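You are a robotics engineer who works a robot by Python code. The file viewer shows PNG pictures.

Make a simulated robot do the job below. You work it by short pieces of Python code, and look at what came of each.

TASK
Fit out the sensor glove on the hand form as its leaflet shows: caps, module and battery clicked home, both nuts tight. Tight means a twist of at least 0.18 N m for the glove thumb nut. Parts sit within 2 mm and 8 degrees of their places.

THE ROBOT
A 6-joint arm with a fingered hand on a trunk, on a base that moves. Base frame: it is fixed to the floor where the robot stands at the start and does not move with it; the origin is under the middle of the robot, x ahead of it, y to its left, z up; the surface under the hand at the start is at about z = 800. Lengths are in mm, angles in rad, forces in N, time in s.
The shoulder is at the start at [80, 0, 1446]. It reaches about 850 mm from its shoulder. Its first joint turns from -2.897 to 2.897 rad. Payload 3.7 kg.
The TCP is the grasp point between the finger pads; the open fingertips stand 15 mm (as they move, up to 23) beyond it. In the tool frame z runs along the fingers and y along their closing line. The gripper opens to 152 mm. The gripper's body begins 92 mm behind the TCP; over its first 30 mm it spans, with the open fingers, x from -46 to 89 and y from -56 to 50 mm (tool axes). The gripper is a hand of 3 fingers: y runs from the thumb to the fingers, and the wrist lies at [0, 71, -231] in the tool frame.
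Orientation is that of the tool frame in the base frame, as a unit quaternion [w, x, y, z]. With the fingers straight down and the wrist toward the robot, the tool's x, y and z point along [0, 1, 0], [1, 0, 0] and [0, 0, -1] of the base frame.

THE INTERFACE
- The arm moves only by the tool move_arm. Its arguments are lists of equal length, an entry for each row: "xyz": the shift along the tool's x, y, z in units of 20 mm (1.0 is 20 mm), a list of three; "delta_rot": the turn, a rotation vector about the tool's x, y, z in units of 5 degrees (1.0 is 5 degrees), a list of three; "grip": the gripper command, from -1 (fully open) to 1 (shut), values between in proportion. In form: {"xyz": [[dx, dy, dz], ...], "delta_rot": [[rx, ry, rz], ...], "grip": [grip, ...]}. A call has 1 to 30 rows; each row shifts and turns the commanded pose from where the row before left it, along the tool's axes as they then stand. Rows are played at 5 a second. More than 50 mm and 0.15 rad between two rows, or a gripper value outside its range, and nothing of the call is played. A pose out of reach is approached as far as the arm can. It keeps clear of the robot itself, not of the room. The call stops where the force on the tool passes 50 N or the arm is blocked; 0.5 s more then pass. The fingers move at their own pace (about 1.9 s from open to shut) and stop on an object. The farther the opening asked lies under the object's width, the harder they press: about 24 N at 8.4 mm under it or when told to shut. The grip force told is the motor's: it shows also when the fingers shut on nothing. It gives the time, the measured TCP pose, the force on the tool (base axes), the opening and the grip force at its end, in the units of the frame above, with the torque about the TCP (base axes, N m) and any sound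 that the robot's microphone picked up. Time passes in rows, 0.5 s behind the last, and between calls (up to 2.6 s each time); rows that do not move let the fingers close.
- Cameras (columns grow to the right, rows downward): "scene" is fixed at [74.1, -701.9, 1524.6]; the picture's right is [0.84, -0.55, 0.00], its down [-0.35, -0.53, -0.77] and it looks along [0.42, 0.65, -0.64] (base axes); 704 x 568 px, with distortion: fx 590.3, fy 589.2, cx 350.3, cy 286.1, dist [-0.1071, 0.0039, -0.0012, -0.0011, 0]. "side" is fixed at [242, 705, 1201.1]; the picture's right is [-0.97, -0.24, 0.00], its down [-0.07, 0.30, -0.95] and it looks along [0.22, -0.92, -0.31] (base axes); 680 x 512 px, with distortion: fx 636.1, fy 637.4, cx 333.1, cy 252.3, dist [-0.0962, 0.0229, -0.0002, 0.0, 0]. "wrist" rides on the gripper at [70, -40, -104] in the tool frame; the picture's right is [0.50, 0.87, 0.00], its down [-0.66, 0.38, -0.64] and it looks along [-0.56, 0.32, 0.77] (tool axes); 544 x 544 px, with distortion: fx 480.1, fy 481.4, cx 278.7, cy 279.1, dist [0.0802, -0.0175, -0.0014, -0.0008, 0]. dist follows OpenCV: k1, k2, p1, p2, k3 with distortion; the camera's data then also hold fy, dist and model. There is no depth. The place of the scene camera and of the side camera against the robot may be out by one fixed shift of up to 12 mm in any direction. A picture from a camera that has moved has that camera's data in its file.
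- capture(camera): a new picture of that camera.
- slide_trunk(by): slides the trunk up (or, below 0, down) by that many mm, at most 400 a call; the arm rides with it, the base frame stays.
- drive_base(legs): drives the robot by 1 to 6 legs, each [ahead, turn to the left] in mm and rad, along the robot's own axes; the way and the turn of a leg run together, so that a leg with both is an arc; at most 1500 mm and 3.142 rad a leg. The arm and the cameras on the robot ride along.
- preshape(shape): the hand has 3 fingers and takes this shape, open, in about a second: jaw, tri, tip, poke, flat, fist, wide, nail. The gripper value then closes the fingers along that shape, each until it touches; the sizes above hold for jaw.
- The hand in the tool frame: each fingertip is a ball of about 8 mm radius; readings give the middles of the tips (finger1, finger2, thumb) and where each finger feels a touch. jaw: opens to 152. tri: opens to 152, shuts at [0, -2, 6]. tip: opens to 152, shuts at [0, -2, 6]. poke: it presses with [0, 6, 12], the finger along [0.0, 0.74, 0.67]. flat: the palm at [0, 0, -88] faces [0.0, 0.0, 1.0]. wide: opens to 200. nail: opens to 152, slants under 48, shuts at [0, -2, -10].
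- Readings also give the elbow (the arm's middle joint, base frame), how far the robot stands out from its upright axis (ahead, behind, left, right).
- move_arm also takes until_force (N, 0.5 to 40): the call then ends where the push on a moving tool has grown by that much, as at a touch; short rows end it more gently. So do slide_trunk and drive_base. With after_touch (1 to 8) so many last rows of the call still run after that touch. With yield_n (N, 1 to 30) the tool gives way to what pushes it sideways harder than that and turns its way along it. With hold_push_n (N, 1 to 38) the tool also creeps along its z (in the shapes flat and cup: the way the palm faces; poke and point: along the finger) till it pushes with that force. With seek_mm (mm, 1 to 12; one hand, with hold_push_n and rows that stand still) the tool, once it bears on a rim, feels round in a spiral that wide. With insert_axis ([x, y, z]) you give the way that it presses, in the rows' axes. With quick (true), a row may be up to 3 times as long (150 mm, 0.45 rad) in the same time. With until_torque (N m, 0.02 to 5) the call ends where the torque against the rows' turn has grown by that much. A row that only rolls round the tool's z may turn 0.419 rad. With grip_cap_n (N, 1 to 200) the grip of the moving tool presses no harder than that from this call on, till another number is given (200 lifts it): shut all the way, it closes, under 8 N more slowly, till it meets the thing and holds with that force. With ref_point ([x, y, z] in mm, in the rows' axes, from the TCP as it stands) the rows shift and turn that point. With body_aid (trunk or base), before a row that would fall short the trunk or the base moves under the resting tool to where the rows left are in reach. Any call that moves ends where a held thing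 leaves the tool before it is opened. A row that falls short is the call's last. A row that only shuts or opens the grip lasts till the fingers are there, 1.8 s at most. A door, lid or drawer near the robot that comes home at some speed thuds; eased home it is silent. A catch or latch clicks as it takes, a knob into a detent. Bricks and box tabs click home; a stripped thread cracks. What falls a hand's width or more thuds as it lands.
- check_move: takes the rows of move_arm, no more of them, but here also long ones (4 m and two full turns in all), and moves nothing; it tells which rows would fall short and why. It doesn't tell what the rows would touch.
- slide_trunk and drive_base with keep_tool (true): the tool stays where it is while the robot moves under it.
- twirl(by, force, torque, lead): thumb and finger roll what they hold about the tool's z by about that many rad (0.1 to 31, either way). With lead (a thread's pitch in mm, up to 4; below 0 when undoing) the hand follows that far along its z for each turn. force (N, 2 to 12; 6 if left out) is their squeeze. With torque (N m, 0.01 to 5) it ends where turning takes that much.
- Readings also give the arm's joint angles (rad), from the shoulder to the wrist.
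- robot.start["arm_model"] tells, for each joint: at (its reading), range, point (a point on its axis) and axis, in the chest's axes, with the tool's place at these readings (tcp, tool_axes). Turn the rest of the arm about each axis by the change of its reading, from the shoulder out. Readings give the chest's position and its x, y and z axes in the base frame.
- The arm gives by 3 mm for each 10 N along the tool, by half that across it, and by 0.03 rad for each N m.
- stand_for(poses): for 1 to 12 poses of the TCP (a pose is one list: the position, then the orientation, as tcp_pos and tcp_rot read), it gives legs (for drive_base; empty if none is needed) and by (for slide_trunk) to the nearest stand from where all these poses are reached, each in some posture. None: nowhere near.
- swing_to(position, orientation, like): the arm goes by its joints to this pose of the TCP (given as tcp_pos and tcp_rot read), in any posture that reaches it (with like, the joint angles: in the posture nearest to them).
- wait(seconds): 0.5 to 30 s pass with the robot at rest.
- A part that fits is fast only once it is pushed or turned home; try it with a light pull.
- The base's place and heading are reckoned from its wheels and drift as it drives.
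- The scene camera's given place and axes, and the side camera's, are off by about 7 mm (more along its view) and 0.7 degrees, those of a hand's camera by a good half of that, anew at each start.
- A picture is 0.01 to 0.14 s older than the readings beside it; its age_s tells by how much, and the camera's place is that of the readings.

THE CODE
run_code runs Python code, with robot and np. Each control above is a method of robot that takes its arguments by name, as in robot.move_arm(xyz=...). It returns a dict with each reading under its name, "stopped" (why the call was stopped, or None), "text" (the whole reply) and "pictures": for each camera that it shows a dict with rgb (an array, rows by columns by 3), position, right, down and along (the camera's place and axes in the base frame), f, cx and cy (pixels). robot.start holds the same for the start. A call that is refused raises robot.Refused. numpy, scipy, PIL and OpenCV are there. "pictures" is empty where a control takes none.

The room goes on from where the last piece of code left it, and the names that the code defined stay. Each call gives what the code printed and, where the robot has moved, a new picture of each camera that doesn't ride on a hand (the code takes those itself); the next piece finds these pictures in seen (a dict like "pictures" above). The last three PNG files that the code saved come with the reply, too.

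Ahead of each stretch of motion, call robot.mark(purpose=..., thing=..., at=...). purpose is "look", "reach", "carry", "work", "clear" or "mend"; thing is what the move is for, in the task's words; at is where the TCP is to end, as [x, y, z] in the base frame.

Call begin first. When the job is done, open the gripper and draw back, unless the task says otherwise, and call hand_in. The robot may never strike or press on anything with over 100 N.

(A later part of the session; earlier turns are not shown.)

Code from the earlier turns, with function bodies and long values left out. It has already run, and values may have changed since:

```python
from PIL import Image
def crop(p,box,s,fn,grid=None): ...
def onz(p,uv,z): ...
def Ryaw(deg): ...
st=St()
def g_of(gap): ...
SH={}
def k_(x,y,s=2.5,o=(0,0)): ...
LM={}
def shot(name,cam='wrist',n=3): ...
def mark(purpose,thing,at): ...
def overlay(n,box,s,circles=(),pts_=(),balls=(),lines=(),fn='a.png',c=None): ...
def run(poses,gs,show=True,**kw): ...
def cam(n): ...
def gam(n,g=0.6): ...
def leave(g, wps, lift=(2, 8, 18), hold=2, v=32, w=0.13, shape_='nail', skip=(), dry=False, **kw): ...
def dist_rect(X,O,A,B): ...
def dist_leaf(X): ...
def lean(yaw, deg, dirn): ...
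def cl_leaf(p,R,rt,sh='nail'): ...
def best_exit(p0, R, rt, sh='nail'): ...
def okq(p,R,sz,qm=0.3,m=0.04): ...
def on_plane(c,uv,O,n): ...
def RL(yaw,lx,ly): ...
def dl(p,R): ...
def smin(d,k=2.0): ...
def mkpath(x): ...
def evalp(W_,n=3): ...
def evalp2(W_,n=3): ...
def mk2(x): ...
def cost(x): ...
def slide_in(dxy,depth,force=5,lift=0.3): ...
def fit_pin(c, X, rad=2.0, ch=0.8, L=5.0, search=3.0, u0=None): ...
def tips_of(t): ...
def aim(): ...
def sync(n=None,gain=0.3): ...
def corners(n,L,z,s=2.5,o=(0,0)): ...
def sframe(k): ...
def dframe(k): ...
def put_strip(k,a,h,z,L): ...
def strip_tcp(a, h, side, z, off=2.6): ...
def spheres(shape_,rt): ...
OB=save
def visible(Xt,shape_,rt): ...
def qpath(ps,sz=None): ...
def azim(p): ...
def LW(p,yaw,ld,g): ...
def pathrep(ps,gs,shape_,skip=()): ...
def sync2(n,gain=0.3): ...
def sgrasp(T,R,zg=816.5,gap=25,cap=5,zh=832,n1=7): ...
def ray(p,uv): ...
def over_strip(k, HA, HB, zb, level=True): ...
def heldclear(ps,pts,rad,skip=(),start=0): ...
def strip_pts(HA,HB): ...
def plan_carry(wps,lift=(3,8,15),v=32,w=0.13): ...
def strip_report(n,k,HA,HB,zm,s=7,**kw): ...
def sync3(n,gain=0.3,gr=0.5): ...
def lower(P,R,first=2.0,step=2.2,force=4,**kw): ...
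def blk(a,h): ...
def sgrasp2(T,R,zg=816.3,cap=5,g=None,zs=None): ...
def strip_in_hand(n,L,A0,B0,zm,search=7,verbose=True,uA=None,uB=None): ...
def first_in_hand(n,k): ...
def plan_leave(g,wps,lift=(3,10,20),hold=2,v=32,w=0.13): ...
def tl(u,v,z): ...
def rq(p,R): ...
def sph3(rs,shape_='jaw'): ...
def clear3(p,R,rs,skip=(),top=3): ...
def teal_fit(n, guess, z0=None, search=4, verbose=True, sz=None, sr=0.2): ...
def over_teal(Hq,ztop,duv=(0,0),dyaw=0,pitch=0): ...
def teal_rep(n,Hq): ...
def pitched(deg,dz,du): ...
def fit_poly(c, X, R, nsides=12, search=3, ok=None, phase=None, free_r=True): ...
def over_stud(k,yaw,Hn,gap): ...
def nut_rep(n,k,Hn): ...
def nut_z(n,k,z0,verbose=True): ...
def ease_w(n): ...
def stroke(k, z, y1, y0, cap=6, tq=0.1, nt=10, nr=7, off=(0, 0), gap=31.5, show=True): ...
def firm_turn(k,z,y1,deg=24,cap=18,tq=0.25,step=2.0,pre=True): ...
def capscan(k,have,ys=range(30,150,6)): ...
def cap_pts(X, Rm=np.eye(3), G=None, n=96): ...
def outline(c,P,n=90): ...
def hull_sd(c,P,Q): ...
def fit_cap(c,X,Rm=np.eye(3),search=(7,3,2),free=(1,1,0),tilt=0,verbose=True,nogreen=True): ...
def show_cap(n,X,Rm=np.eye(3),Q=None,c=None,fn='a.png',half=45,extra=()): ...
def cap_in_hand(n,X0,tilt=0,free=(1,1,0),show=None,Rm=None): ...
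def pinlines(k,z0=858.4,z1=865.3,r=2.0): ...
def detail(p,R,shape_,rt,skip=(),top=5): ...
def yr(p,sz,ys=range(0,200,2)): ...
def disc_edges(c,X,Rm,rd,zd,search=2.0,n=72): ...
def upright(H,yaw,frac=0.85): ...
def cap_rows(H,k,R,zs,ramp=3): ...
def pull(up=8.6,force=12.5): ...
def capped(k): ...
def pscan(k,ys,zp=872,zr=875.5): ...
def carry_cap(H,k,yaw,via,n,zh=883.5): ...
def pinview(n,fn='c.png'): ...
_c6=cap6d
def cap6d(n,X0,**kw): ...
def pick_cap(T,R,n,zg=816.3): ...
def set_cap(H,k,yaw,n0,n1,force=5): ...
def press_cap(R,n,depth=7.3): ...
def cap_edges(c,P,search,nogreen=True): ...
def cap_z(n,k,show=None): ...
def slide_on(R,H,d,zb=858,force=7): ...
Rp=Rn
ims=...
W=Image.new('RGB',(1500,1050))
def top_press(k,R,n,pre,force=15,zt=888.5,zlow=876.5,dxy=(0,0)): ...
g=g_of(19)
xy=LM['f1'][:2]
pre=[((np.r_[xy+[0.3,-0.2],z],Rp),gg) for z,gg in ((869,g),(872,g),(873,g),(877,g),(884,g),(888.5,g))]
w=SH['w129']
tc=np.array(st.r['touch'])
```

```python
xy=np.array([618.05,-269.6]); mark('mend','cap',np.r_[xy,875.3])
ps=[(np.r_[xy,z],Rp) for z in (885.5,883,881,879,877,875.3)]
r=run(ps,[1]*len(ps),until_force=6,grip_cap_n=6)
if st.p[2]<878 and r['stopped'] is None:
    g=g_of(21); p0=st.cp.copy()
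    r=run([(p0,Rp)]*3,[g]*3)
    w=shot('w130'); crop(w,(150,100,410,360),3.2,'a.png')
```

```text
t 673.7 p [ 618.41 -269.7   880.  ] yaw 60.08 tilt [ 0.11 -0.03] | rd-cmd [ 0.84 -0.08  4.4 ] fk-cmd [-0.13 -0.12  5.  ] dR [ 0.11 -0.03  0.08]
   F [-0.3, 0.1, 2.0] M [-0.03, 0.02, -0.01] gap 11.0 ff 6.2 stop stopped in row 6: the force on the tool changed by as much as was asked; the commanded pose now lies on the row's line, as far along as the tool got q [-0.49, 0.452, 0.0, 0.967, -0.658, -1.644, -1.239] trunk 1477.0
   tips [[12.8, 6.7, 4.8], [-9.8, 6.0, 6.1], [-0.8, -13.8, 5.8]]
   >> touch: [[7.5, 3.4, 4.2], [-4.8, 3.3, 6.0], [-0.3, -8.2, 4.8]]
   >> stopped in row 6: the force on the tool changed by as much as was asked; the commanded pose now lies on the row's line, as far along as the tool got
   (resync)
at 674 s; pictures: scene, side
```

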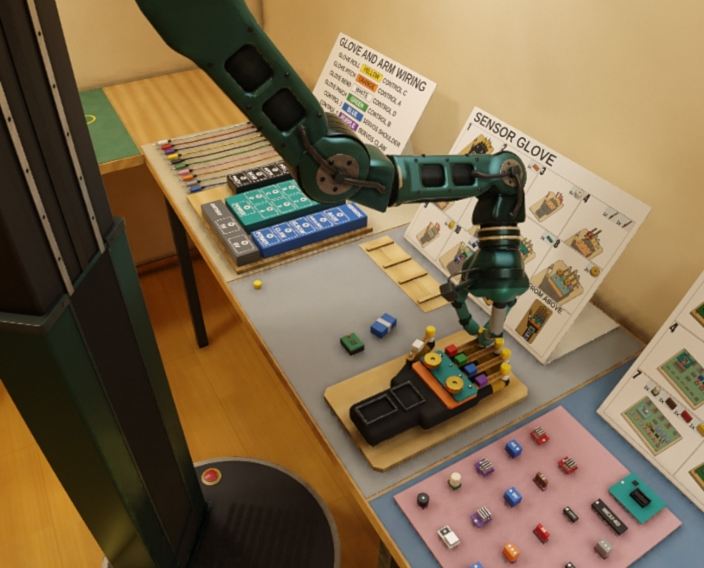

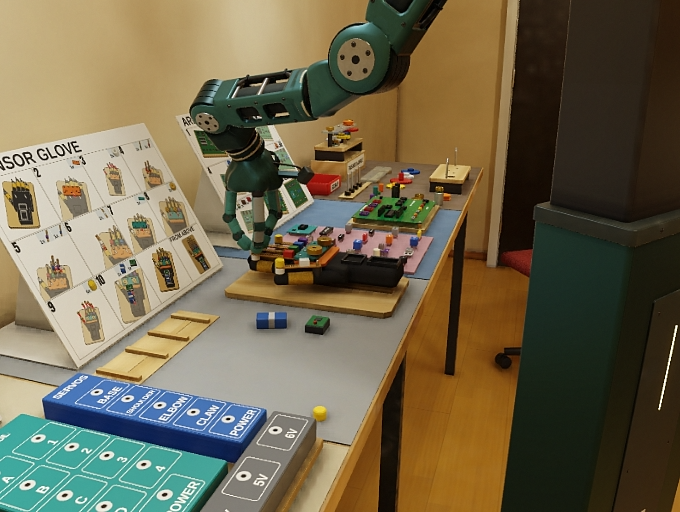

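```python
w=shot('w130'); 
X,Rm,Q=fit_cap(cam('w130'),np.r_[LM['f4'][:2],870.7]); cap_z('w130','f2'); cap_z('w130','f3')
for z0 in (2.0,3.0,4.4):
    H=cap6d('w130',[0,0,z0],show='b.png'); print(H[2],H[1][:,2],'world bottom',w['pp']+w['pR']@H[2]-LM['f1'])
SH['tmp']=dict(w); SH['tmp']['rgb']=gam('w130',0.6)['rgb']
strip=[np.array([np.r_[OB['s_red'][1][i],858.3] for i in (0,1,2,3,0)])]
overlay('tmp',(230,130,340,290),7,lines=pinlines('f1')+[np.concatenate([np.linspace(strip[0][i],strip[0][i+1],30) for i in range(4)])],fn='a.png'); sync(); print(st.cp)
```

```text
cap top [ 599.65 -340.82  870.7 ] up [0. 0. 1.] n 42 good 37 rms 0.35 grow px 0.21
w130 f2 top z 870.75 n 11 rms 0.12
w130 f3 top z 870.17 n 19 rms 1.08
w130 top [ 0.68 -0.26  2.  ] bottom [ 1.86 -0.66 13.41] up [-0.1   0.04 -0.99] tilt 6.2 n 8 39 med 0.05
[ 2.03 -0.36 13.4 ] [-0.12  0.01 -0.99] world bottom [-1.21  0.58  0.49]
w130 top [0.13 0.06 3.  ] bottom [ 1.41 -0.44 14.4 ] up [-0.11  0.04 -0.99] tilt 6.9 n 9 38 med 0.08
[ 1.58 -0.14 14.39] [-0.13  0.02 -0.99] world bottom [-0.71  0.55 -0.5 ]
w130 top [-0.65  0.54  4.4 ] bottom [ 0.71 -0.   15.78] up [-0.12  0.05 -0.99] tilt 7.4 n 7 40 med 0.09
[ 0.88  0.3  15.77] [-0.13  0.02 -0.99] world bottom [ 0.11  0.58 -1.89]
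[ 618.01 -269.52  880.15]
at 674 s; pictures: scene, side, b.png, a.png
```

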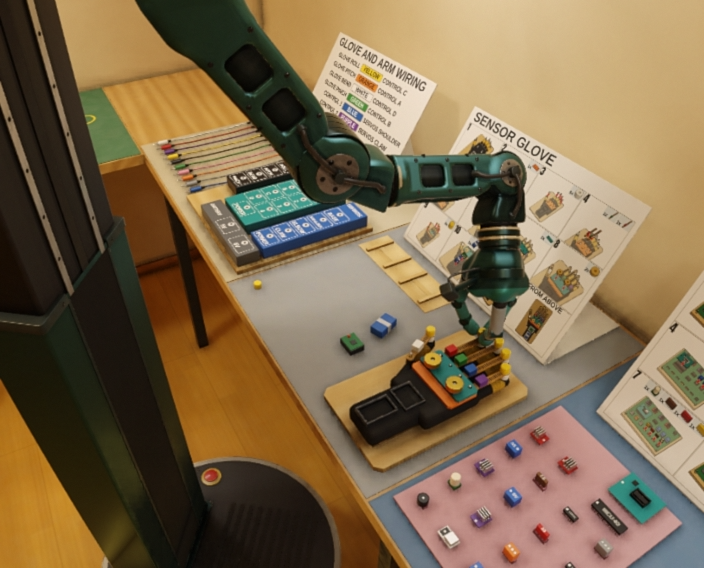

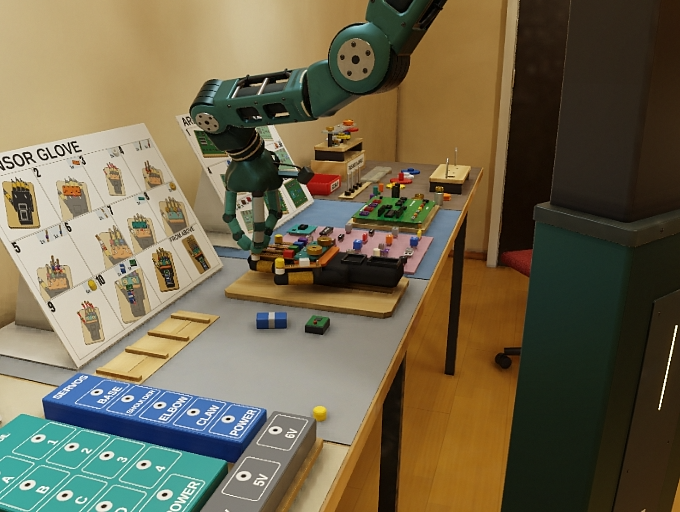

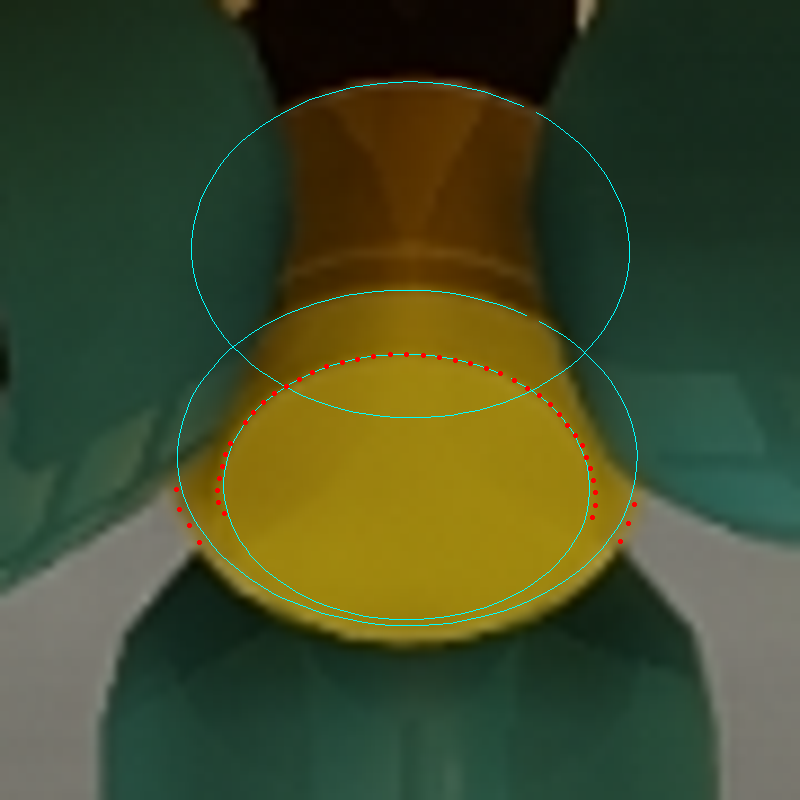

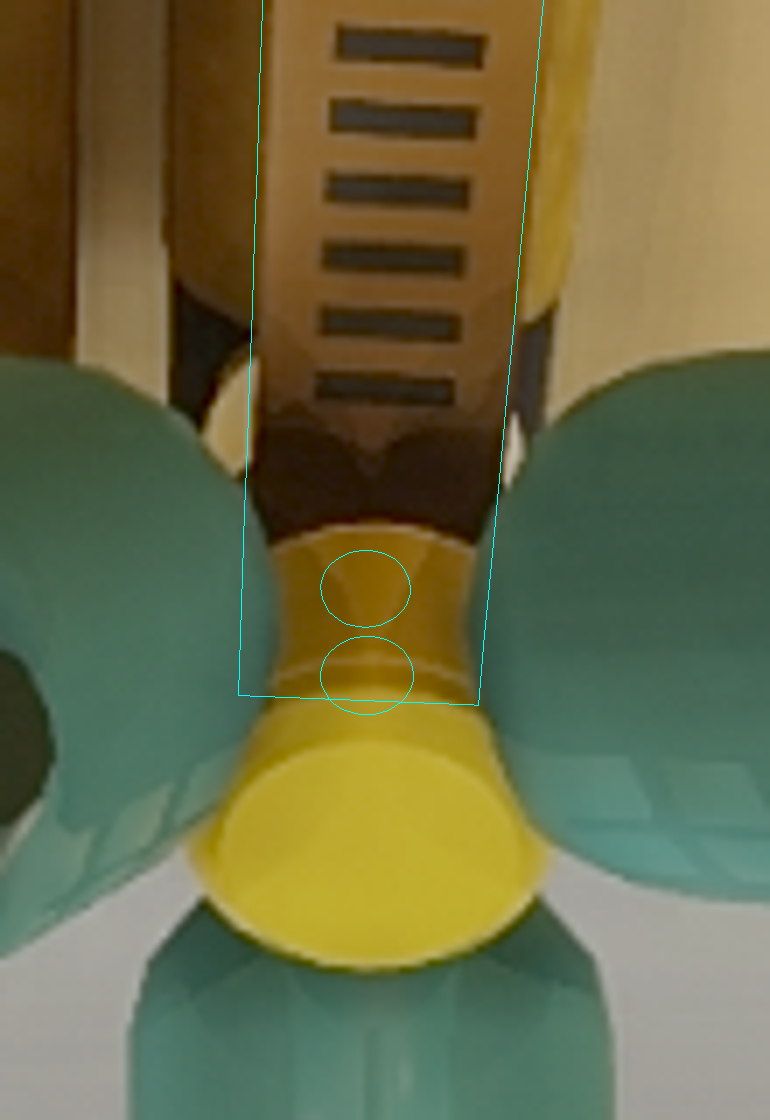

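```python
p0=st.cp.copy(); xy=p0[:2]+[1.2,-0.75]; mark('mend','cap',np.r_[xy,874.5])
ps=[(np.r_[p0[:2]+[0.3,-0.2],881.5],Rp),(np.r_[xy,881.8],Rp)]+[(np.r_[xy,z],Rp) for z in (880.5,879,877.5,876,874.5)]
r=run(ps,[1]*len(ps),until_force=7)
w=shot('w131'); crop(w,(150,100,410,360),3.2,'a.png'); H=cap6d('w131',[0,0,2.3],show='b.png'); print('world bottom',w['pp']+w['pR']@H[2]-LM['f1'])
```

```text
t 675.6 p [ 620.28 -269.76  875.78] yaw 60.08 tilt [ 0.22 -0.06] | rd-cmd [1.19 1.17 0.9 ] fk-cmd [ 0.95 -0.16  1.67] dR [ 0.22 -0.06  0.08]
   F [-0.2, 0.2, 0.1] M [-0.01, 0.02, -0.01] gap 10.8 ff 3.9 stop None q [-0.49, 0.464, 0.0, 0.93, -0.658, -1.621, -1.223] trunk 1477.0
   tips [[11.5, 6.7, 5.6], [-11.4, 6.0, 5.5], [-0.8, -13.8, 5.8]]
   >> touch: [[7.3, 3.9, 5.4], [-4.8, 3.0, 5.9], [0.8, -8.6, 5.2]]
w131 top [ 0.91 -0.06  2.3 ] bottom [ 2.   -0.87 13.7 ] up [-0.1   0.07 -0.99] tilt 6.8 n 18 40 med 0.08
world bottom [ 0.45  0.43 -4.03]
at 676 s; pictures: scene, side, a.png, b.png
```

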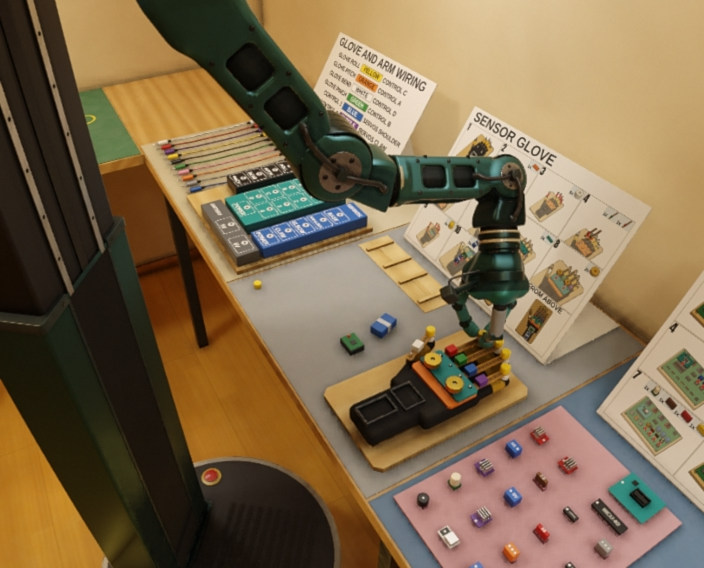

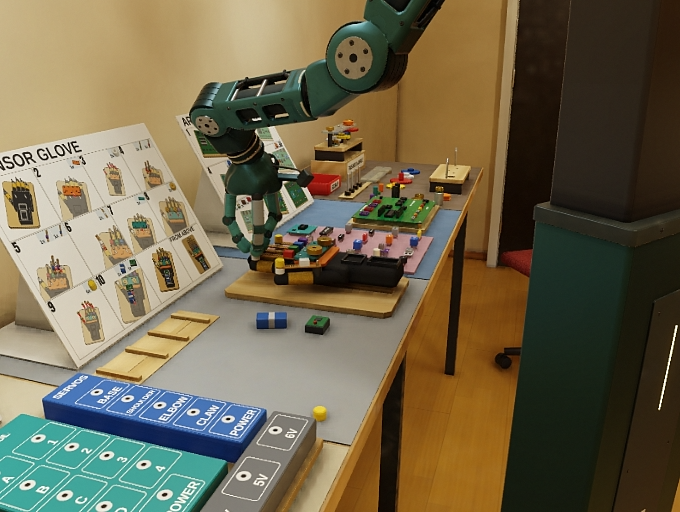

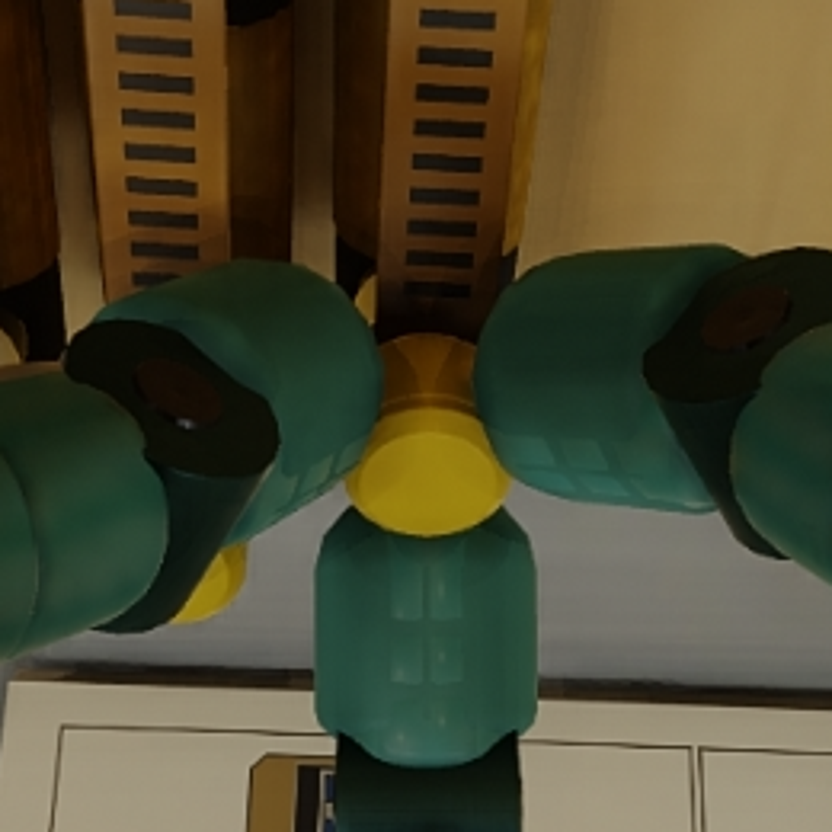

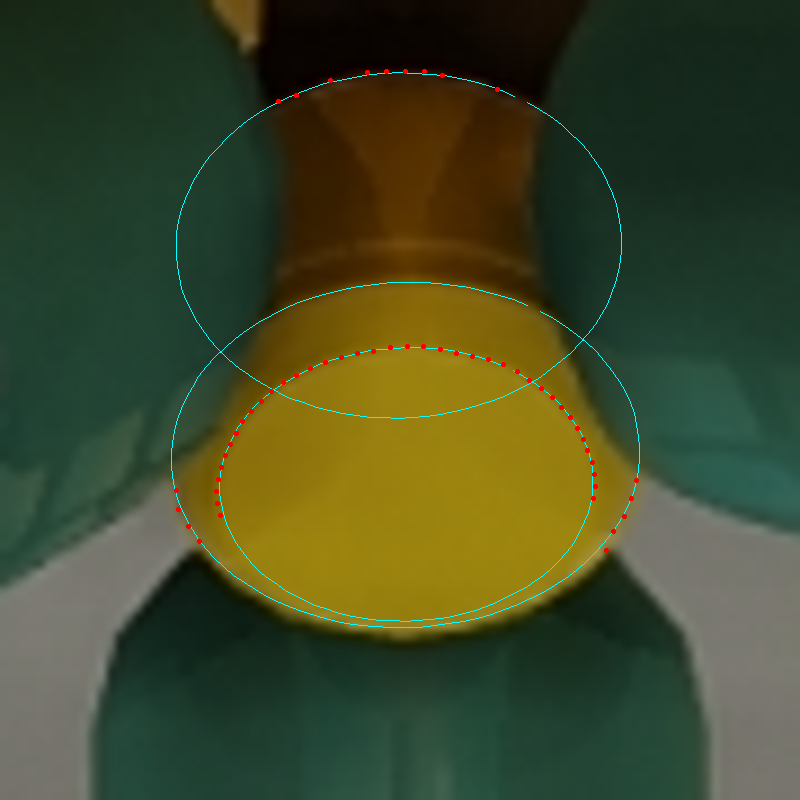

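```python
p0=st.cp.copy(); xy=LM['f1'][:2].copy(); g=g_of(22); mark('mend','cap',np.r_[xy,889.5])
ps=[(p0,Rp)]*4+[(np.r_[p0[:2],877.5],Rp),(np.r_[(p0[:2]+xy)/2,883],Rp),(np.r_[xy,888],Rp),(np.r_[xy,890],Rp)]
r=run(ps,[g]*len(ps))
w=shot('w132'); crop(w,(150,100,410,360),3.2,'a.png')
X,Rm,Q=fit_cap(cam('w132'),np.r_[LM['f4'][:2],870.7]); cap_z('w132','f1',1).save('b.png')
```

```text
t 678.5 p [ 617.15 -269.81  890.68] yaw 60.08 tilt [ 0.11 -0.03] | rd-cmd [ 0.   -0.31  0.6 ] fk-cmd [-1.08 -0.21  0.76] dR [ 0.11 -0.03  0.08]
   F [0.5, -0.1, 0.1] M [0.01, -0.01, 0.03] gap 21.8 ff 0.0 stop None q [-0.489, 0.435, 0.0, 1.037, -0.661, -1.684, -1.274] trunk 1477.0
   tips [[16.6, 9.3, 6.6], [-16.6, 9.5, 6.2], [-0.2, -19.3, 5.9]]
cap top [ 600.   -340.39  870.7 ] up [0. 0. 1.] n 63 good 57 rms 0.33 grow px 0.18
w132 f1 top z 872.80 n 68 rms 0.55
at 679 s; pictures: scene, side, a.png, b.png
```

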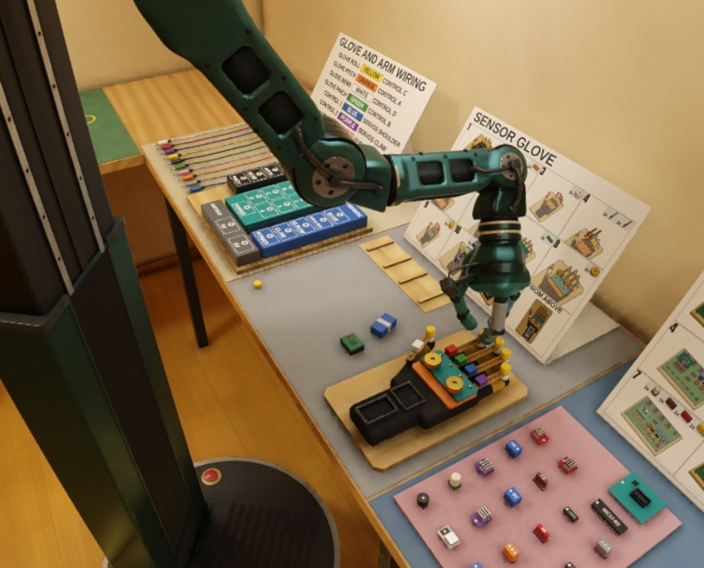

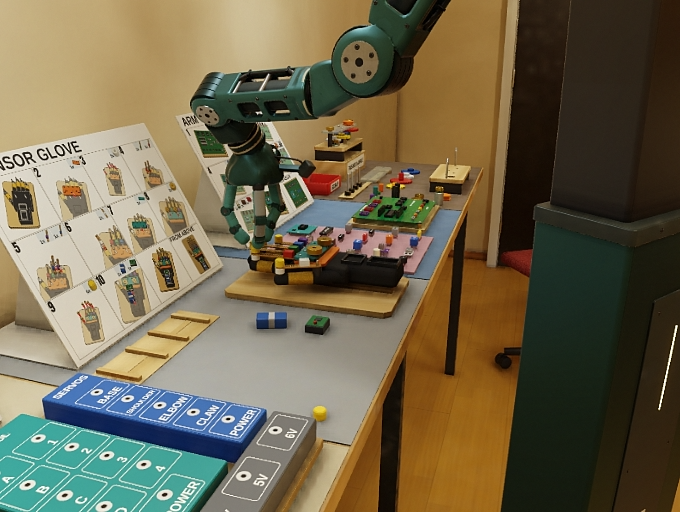

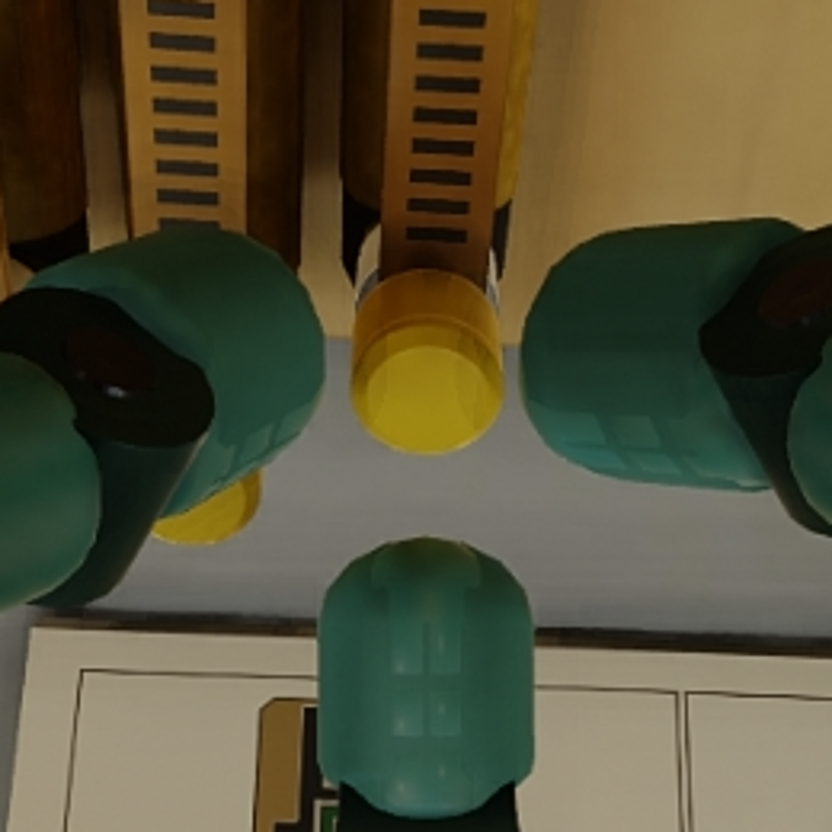

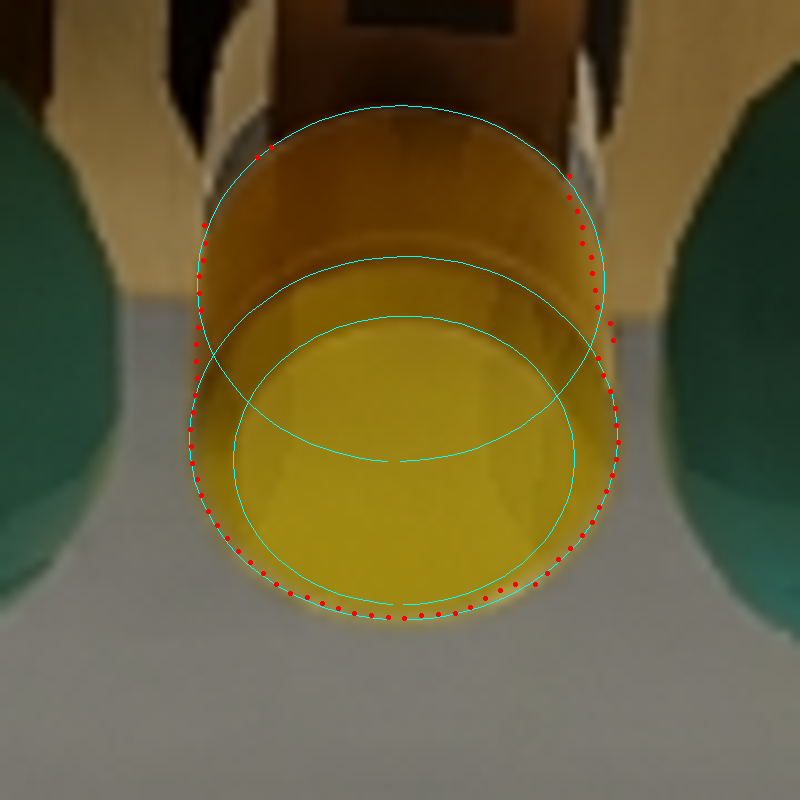

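```python
xy=LM['f1'][:2]+[0.3,0.1]; mark('work','cap',np.r_[xy,882])
ps=[(st.cp.copy(),Rp)]*2+[(np.r_[xy,z],Rp) for z in (889,887.5,886,884.5,883,881.5,880,878.5)]
r=run(ps,[1]*len(ps),until_force=14,grip_cap_n=14)
w=shot('w133'); crop(w,(150,100,410,360),3.2,'a.png')
```

```text
t 681.8 p [ 617.27 -269.81  885.97] yaw 60.08 tilt [0.14 0.08] | rd-cmd [-0.7  -0.61  7.6 ] fk-cmd [-0.74 -0.11  7.34] dR [0.14 0.08 0.08]
   F [-0.2, 0.1, 3.5] M [0.01, 0.03, 0.01] gap 0.0 ff 6.7 stop stopped in row 10: the force on the tool changed by as much as was asked; the commanded pose now lies on the row's line, as far along as the tool got q [-0.49, 0.442, 0.0, 1.012, -0.66, -1.672, -1.262] trunk 1475.4
   tips [[6.1, 3.1, 6.1], [-5.9, 2.9, 6.4], [-0.6, -6.9, 6.1]]
   >> heard: snap
   >> stopped in row 10: the force on the tool changed by as much as was asked; the commanded pose now lies on the row's line, as far along as the tool got
   (resync)
at 682 s; pictures: scene, side, a.png
```

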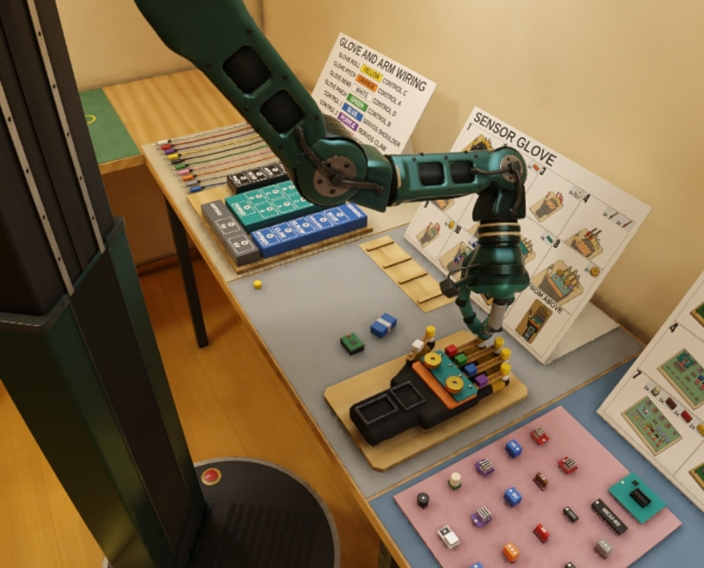

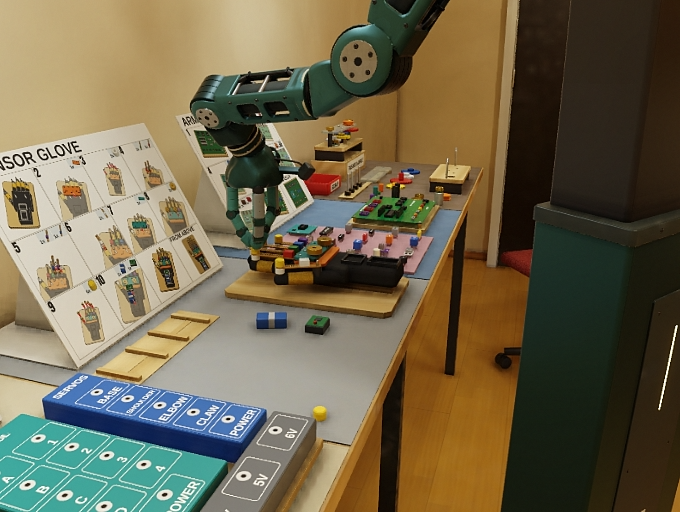

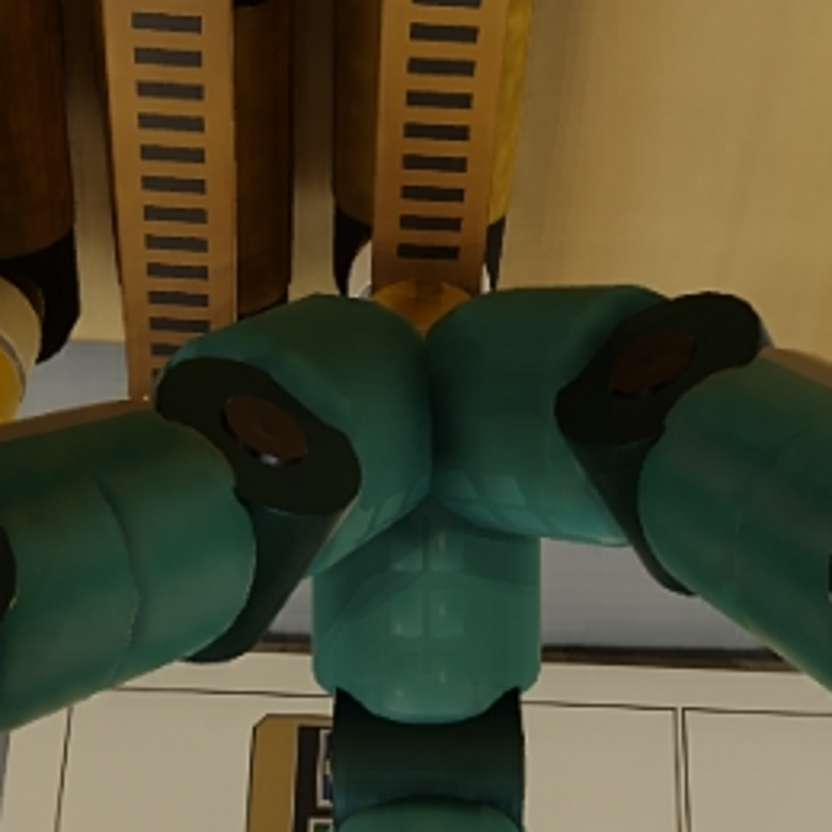

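```python
capped('f1')
c=cam('w122')
for (x,y,z) in [(647,830,815),(806,786,815),(662,920,839),(830,878,839),(622,843,815)]: print((x,y),np.ravel(onz(c,k_(x,y,1.8),z)))
OB['greybox']=('p',np.array([[392,158],[445,155],[452,330],[398,330]],float),0,840)
C5=np.array([404.1,103.9,811.5])
for y in (105,112,120,128,136,146): print(y,okq(np.r_[C5[:2],845],Ryaw(y),1476),detail(np.r_[C5[:2],816.8],Ryaw(y),'jaw',18,skip=('cap5',),top=2))
k='thumbbase'
for y in list(range(56,150,6))+[146,148]:
    out=[]
    for z,r_ in ((880,13.3),(880,18.2),(878,13.3),(878,18.2)): out.append(detail(np.r_[LM[k][:2],z],Ryaw(y),'jaw',r_,skip=('pin_'+k,),top=2))
    print(y,okq(np.r_[LM[k][:2],880],Ryaw(y),1476),out[:2],detail(np.r_[LM[k][:2],883.5],Ryaw(y),'jaw',7,skip=('pin_'+k,),top=2))
```

```text
(647, 830) [435.19 156.47 815.  ]
(806, 786) [390.06 161.69 815.  ]
(662, 920) [435.22 157.77 839.  ]
(830, 878) [391.25 161.96 839.  ]
(622, 843) [444.52 158.3  815.  ]
105 True [(10.0, 'bluebox', 10), (12.5, 'greybox', 10)]
112 True [(8.7, 'bluebox', 10), (9.3, 'greybox', 10)]
120 True [(6.4, 'greybox', 10), (9.6, 'bluebox', 10)]
128 True [(4.2, 'greybox', 10), (9.8, 'boxes', 9)]
136 True [(2.7, 'greybox', 10), (8.9, 'boxes', 9)]
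146 True [(2.0, 'greybox', 10), (8.4, 'boxes', 9)]
56 True [[(-4.9, 'b_white', 7), (5.6, 'teal', 7)], [(-4.5, 'b_white', 7), (5.6, 'teal', 7)]] [(0.2, 'b_white', 7), (8.1, 'teal', 14)]
62 True [[(-4.9, 'b_white', 7), (5.4, 'nutA', 15)], [(-4.9, 'b_white', 7), (5.6, 'nutA', 14)]] [(-0.0, 'b_white', 7), (7.5, 'teal', 14)]
68 True [[(-4.9, 'b_white', 7), (3.2, 'nutA', 15)], [(-4.9, 'b_white', 7), (3.0, 'nutA', 15)]] [(-0.2, 'b_white', 7), (6.2, 'nutA', 15)]
74 True [[(-4.9, 'b_white', 7), (1.1, 'nutA', 15)], [(-4.9, 'b_white', 7), (0.4, 'nutA', 15)]] [(-0.2, 'b_white', 7), (4.9, 'nutA', 15)]
80 True [[(-4.9, 'b_white', 7), (-0.8, 'nutA', 15)], [(-4.9, 'b_white', 7), (-2.0, 'nutA', 15)]] [(-0.3, 'b_white', 7), (3.8, 'nutA', 15)]
86 True [[(-4.9, 'b_white', 7), (-2.5, 'nutA', 15)], [(-4.9, 'b_white', 7), (-4.1, 'nutA', 15)]] [(-0.3, 'b_white', 7), (2.8, 'nutA', 15)]
92 True [[(-4.9, 'b_white', 7), (-3.9, 'nutA', 15)], [(-5.4, 'nutA', 15), (-4.9, 'b_white', 7)]] [(-0.2, 'b_white', 7), (2.0, 'nutA', 15)]
98 True [[(-4.9, 'b_white', 7), (-4.8, 'nutA', 15)], [(-5.6, 'nutA', 15), (-4.9, 'b_white', 7)]] [(-0.1, 'b_white', 7), (1.4, 'nutA', 15)]
104 True [[(-5.3, 'nutA', 15), (-4.9, 'b_white', 7)], [(-5.6, 'nutA', 15), (-4.8, 'b_white', 7)]] [(0.0, 'b_white', 7), (1.0, 'nutA', 15)]
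110 True [[(-5.4, 'nutA', 15), (-4.9, 'b_white', 7)], [(-5.9, 'nutA', 14), (-4.2, 'b_white', 7)]] [(0.2, 'b_white', 7), (0.8, 'nutA', 15)]
116 True [[(-5.4, 'nutA', 15), (-4.5, 'b_white', 7)], [(-5.9, 'nutA', 14), (-3.1, 'b_white', 7)]] [(0.5, 'b_white', 7), (0.8, 'nutA', 15)]
122 True [[(-5.2, 'nutA', 15), (-3.8, 'b_white', 7)], [(-5.6, 'nutA', 15), (-1.9, 'b_white', 7)]] [(0.8, 'b_white', 7), (1.0, 'nutA', 15)]
128 True [[(-4.7, 'nutA', 15), (-2.8, 'b_white', 7)], [(-5.6, 'nutA', 15), (-0.7, 'b_white', 7)]] [(1.2, 'b_white', 7), (1.5, 'nutA', 15)]
134 True [[(-3.7, 'nutA', 15), (-1.7, 'b_white', 7)], [(-5.2, 'nutA', 15), (0.2, 'teal', 14)]] [(1.7, 'b_white', 7), (2.1, 'nutA', 15)]
140 True [[(-2.2, 'nutA', 15), (-0.4, 'b_white', 7)], [(-3.7, 'nutA', 15), (0.2, 'teal', 14)]] [(2.2, 'b_white', 7), (3.0, 'nutA', 15)]
146 True [[(-0.9, 'b_white', 14), (-0.5, 'nutA', 15)], [(-1.6, 'nutA', 15), (0.4, 'teal', 14)]] [(2.0, 'b_white', 14), (4.0, 'nutA', 15)]
146 True [[(-0.9, 'b_white', 14), (-0.5, 'nutA', 15)], [(-1.6, 'nutA', 15), (0.4, 'teal', 14)]] [(2.0, 'b_white', 14), (4.0, 'nutA', 15)]
148 True [[(-1.3, 'b_white', 14), (0.2, 'nutA', 15)], [(-0.8, 'nutA', 15), (0.5, 'teal', 14)]] [(1.8, 'b_white', 14), (4.4, 'nutA', 15)]
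at 682 s; pictures: none, as the robot has not moved
```

```python
sync(); st.cR=Rp.copy()
mark('reach','cap',np.r_[C5[:2],845])
wps=[((590,-215,910),Ryaw(70),g_of(8)),((490,-40,890),Ryaw(100),g_of(20)),((415,88,864),Ryaw(117),g_of(20)),(np.r_[C5[:2],845],Ryaw(118),g_of(20))]
ps,gs=plan_leave(1,wps,lift=(4,11),hold=0); q=qpath(ps); print(q[:,8].round(2))
r=leave(1,wps,shape_='jaw',lift=(4,11),hold=0,skip=('c_f1','pin_f1'),grip_cap_n=6)
if r is not None:
    w=shot('w134'); crop(w,(0,0,544,544),1.8,'a.png')
    c=cam('w134'); X,Rm,Q=fit_cap(c,C5); show_cap('w134',X,Rm,Q,fn='b.png')
```

```text
[0.32 0.3  0.28 0.24 0.21 0.19 0.18 0.18 0.17 0.16 0.15 0.13 0.11 0.09 0.08 0.09 0.12 0.14]
18 every row is in reach ((10.2, 'c_f2'), 0)
t 685.9 p [403.49 104.68 843.77] yaw 117.64 tilt [-0.14  0.08] | rd-cmd [-0.89  0.94 -2.4 ] fk-cmd [-0.33  0.63 -0.06] dR [-0.14  0.08 -0.36]
   F [-0.2, 0.2, 0.9] M [-0.05, 0.0, -0.01] gap 20.5 ff 0.0 stop None q [-1.815, 0.073, 0.0, 1.382, -0.576, -1.861, -1.002] trunk 1478.2
   tips [[15.8, 9.5, 4.9], [-16.2, 8.4, 6.0], [-0.1, -17.6, 6.1]]
cap top [404.06 104.25 811.5 ] up [-0.  0.  1.] n 90 good 90 rms 0.16 grow px 0.10
at 686 s; pictures: scene, side, a.png, b.png
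```

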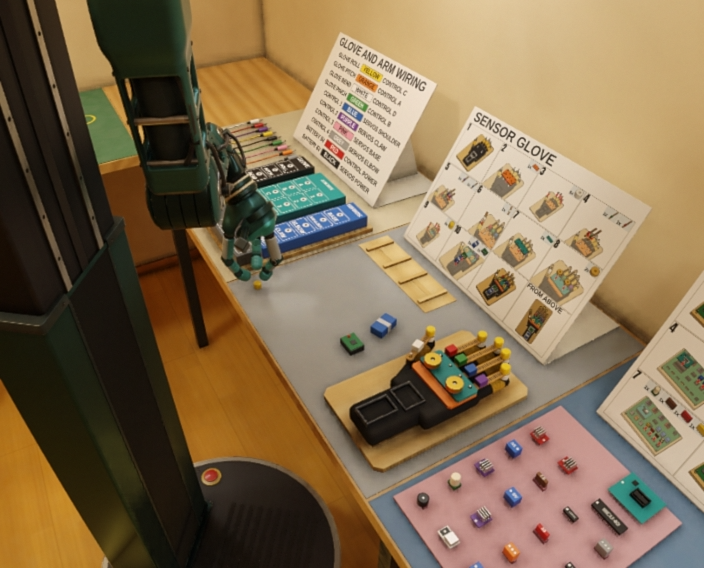

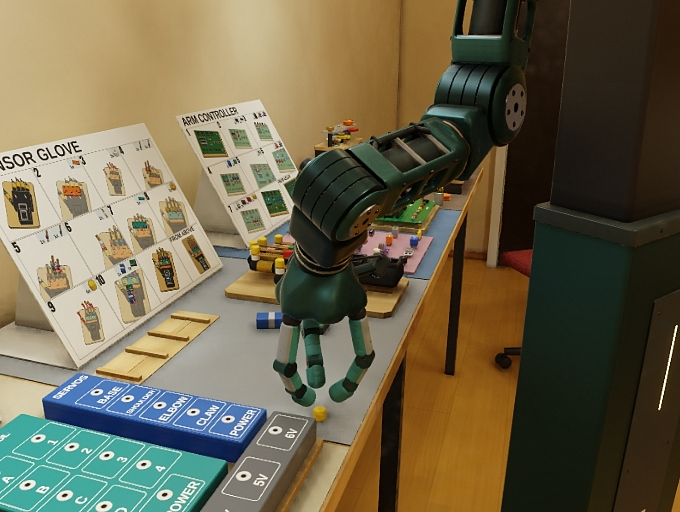

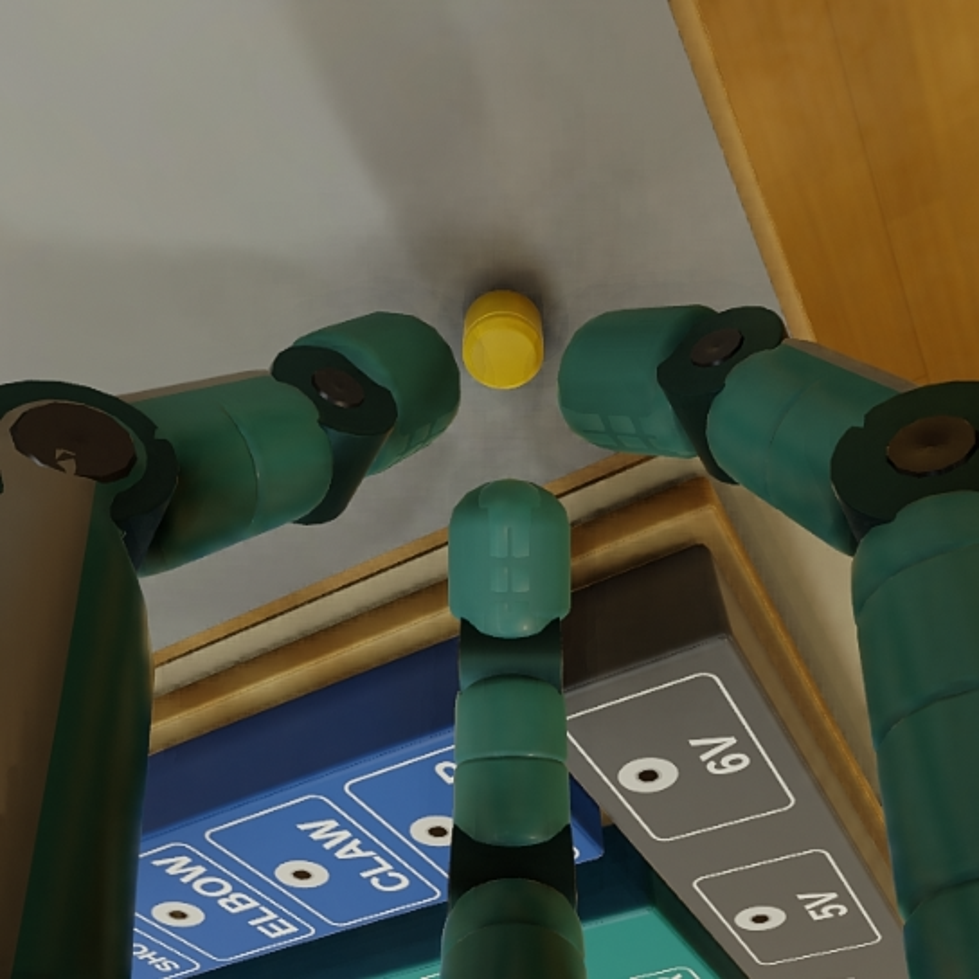

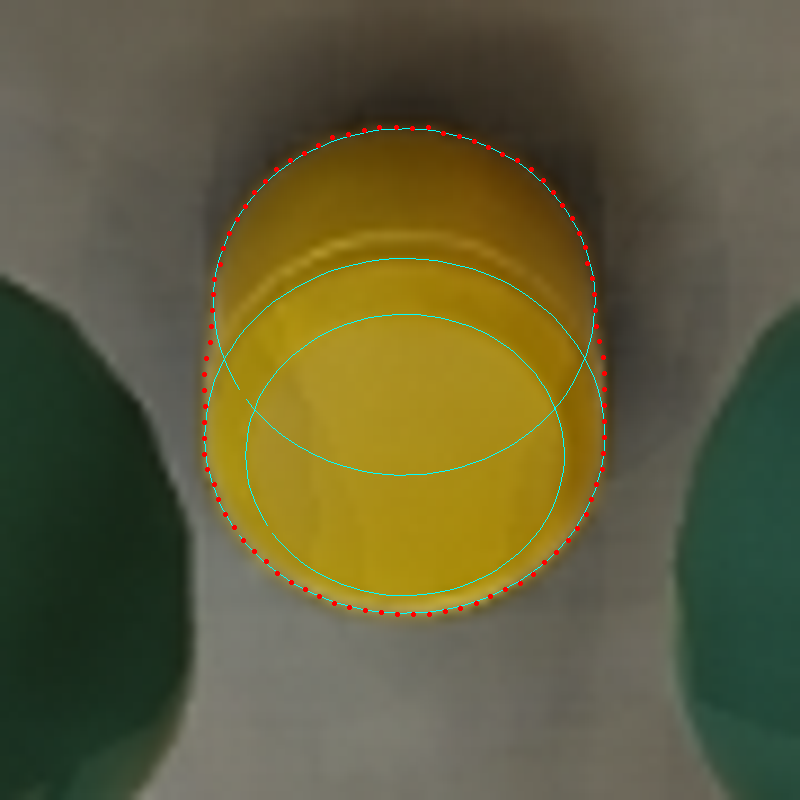

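```python
sync(); print(st.cp)
H,ok=pick_cap(np.array([404.05,104.15]),Ryaw(118),'w135',zg=817.8); print(H,ok)
k='thumbbase'
for y in (142,145,148):
  for ld,dr in ((0,0),(3,146),(5,146),(3,120),(3,175)):
    R=lean(y,ld,dr); p=np.r_[LM[k][:2],863.0]-R@H[2]
    print(y,ld,dr,okq(p,R,1478),okq(p+[0,0,22],R,1478),detail(p,R,'jaw',13.3,skip=('pin_'+k,),top=2),detail(p,R,'jaw',18.5,skip=('pin_'+k,),top=2),'cap tilt %.1f'%np.degrees(np.arccos((R@H[1][:,2])[2])))
```

```text
[403.9  103.7  843.92]
t 688.5 p [403.58 105.39 820.55] yaw 117.75 tilt [0.08 0.14] | rd-cmd [-0.83  1.59  2.5 ] fk-cmd [-0.11  0.89  3.  ] dR [ 0.08  0.14 -0.25]
   F [0.2, 1.4, 1.4] M [-0.02, 0.05, 0.02] gap 12.2 ff 4.8 stop None q [-1.815, 0.096, 0.0, 1.258, -0.562, -1.773, -0.946] trunk 1478.2
   tips [[10.9, 6.1, 5.1], [-11.8, 7.1, 5.8], [-0.1, -12.7, 4.8]]
   >> mean force: [-0.35, -0.16, 1.34]
   >> touch: [[6.9, 2.7, 8.9], [-6.2, 3.7, 9.2], [-0.5, -6.5, 8.3]]
w135 top [-0.06  0.61  7.68] bottom [-0.08  0.38 19.15] up [ 0.    0.02 -1.  ] tilt 1.1 n 19 14 med 0.15
(array([-0.06,  0.61,  7.68]), array([[ 1.  ,  0.  , -0.01],
       [-0.  , -1.  , -0.01],
       [-0.01,  0.01, -1.  ]]), array([ 0.09,  0.68, 19.15])) True
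142 0 0 True True [(-0.5, 'nutA', 15), (0.7, 'b_white', 7)] [(-1.6, 'nutA', 15), (2.4, 'teal', 14)] cap tilt 0.8
142 3 146 True True [(0.7, 'nutA', 15), (1.0, 'b_white', 7)] [(-1.2, 'nutA', 14), (3.3, 'b_white', 7)] cap tilt 2.7
142 5 146 True True [(1.2, 'b_white', 7), (1.5, 'nutA', 15)] [(-0.9, 'nutA', 14), (3.5, 'b_white', 7)] cap tilt 4.6
142 3 120 True True [(0.7, 'b_white', 7), (0.9, 'nutA', 15)] [(-1.0, 'nutA', 14), (3.1, 'b_white', 7)] cap tilt 3.1
142 3 175 True True [(0.2, 'nutA', 15), (1.2, 'b_white', 7)] [(-1.6, 'nutA', 14), (3.2, 'teal', 14)] cap tilt 2.3
145 0 0 True True [(0.3, 'nutA', 15), (0.7, 'b_white', 14)] [(-0.6, 'nutA', 15), (2.4, 'teal', 14)] cap tilt 0.8
145 3 146 True True [(1.1, 'b_white', 14), (1.4, 'nutA', 15)] [(-0.3, 'nutA', 14), (3.4, 'b_white', 14)] cap tilt 2.7
145 5 146 True True [(1.4, 'b_white', 14), (2.2, 'nutA', 15)] [(0.0, 'nutA', 14), (3.6, 'b_white', 14)] cap tilt 4.7
145 3 120 True True [(0.9, 'b_white', 14), (1.7, 'nutA', 15)] [(-0.1, 'nutA', 14), (3.2, 'b_white', 14)] cap tilt 3.1
145 3 175 True True [(0.9, 'nutA', 15), (1.3, 'b_white', 14)] [(-0.6, 'nutA', 14), (3.3, 'teal', 14)] cap tilt 2.4
148 0 0 True True [(0.2, 'b_white', 14), (1.2, 'nutA', 15)] [(0.4, 'nutA', 14), (2.5, 'teal', 14)] cap tilt 0.8
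148 3 146 True True [(0.6, 'b_white', 14), (2.3, 'nutA', 15)] [(0.7, 'nutA', 14), (2.8, 'b_white', 14)] cap tilt 2.8
148 5 146 True True [(0.9, 'b_white', 14), (3.0, 'nutA', 15)] [(1.0, 'nutA', 14), (3.0, 'b_white', 14)] cap tilt 4.7
148 3 120 True True [(0.4, 'b_white', 14), (2.5, 'nutA', 15)] [(0.9, 'nutA', 14), (2.6, 'b_white', 14)] cap tilt 3.1
148 3 175 True True [(0.8, 'b_white', 14), (1.8, 'nutA', 15)] [(0.3, 'nutA', 14), (3.0, 'b_white', 14)] cap tilt 2.4
at 689 s; pictures: scene, side, b.png
```

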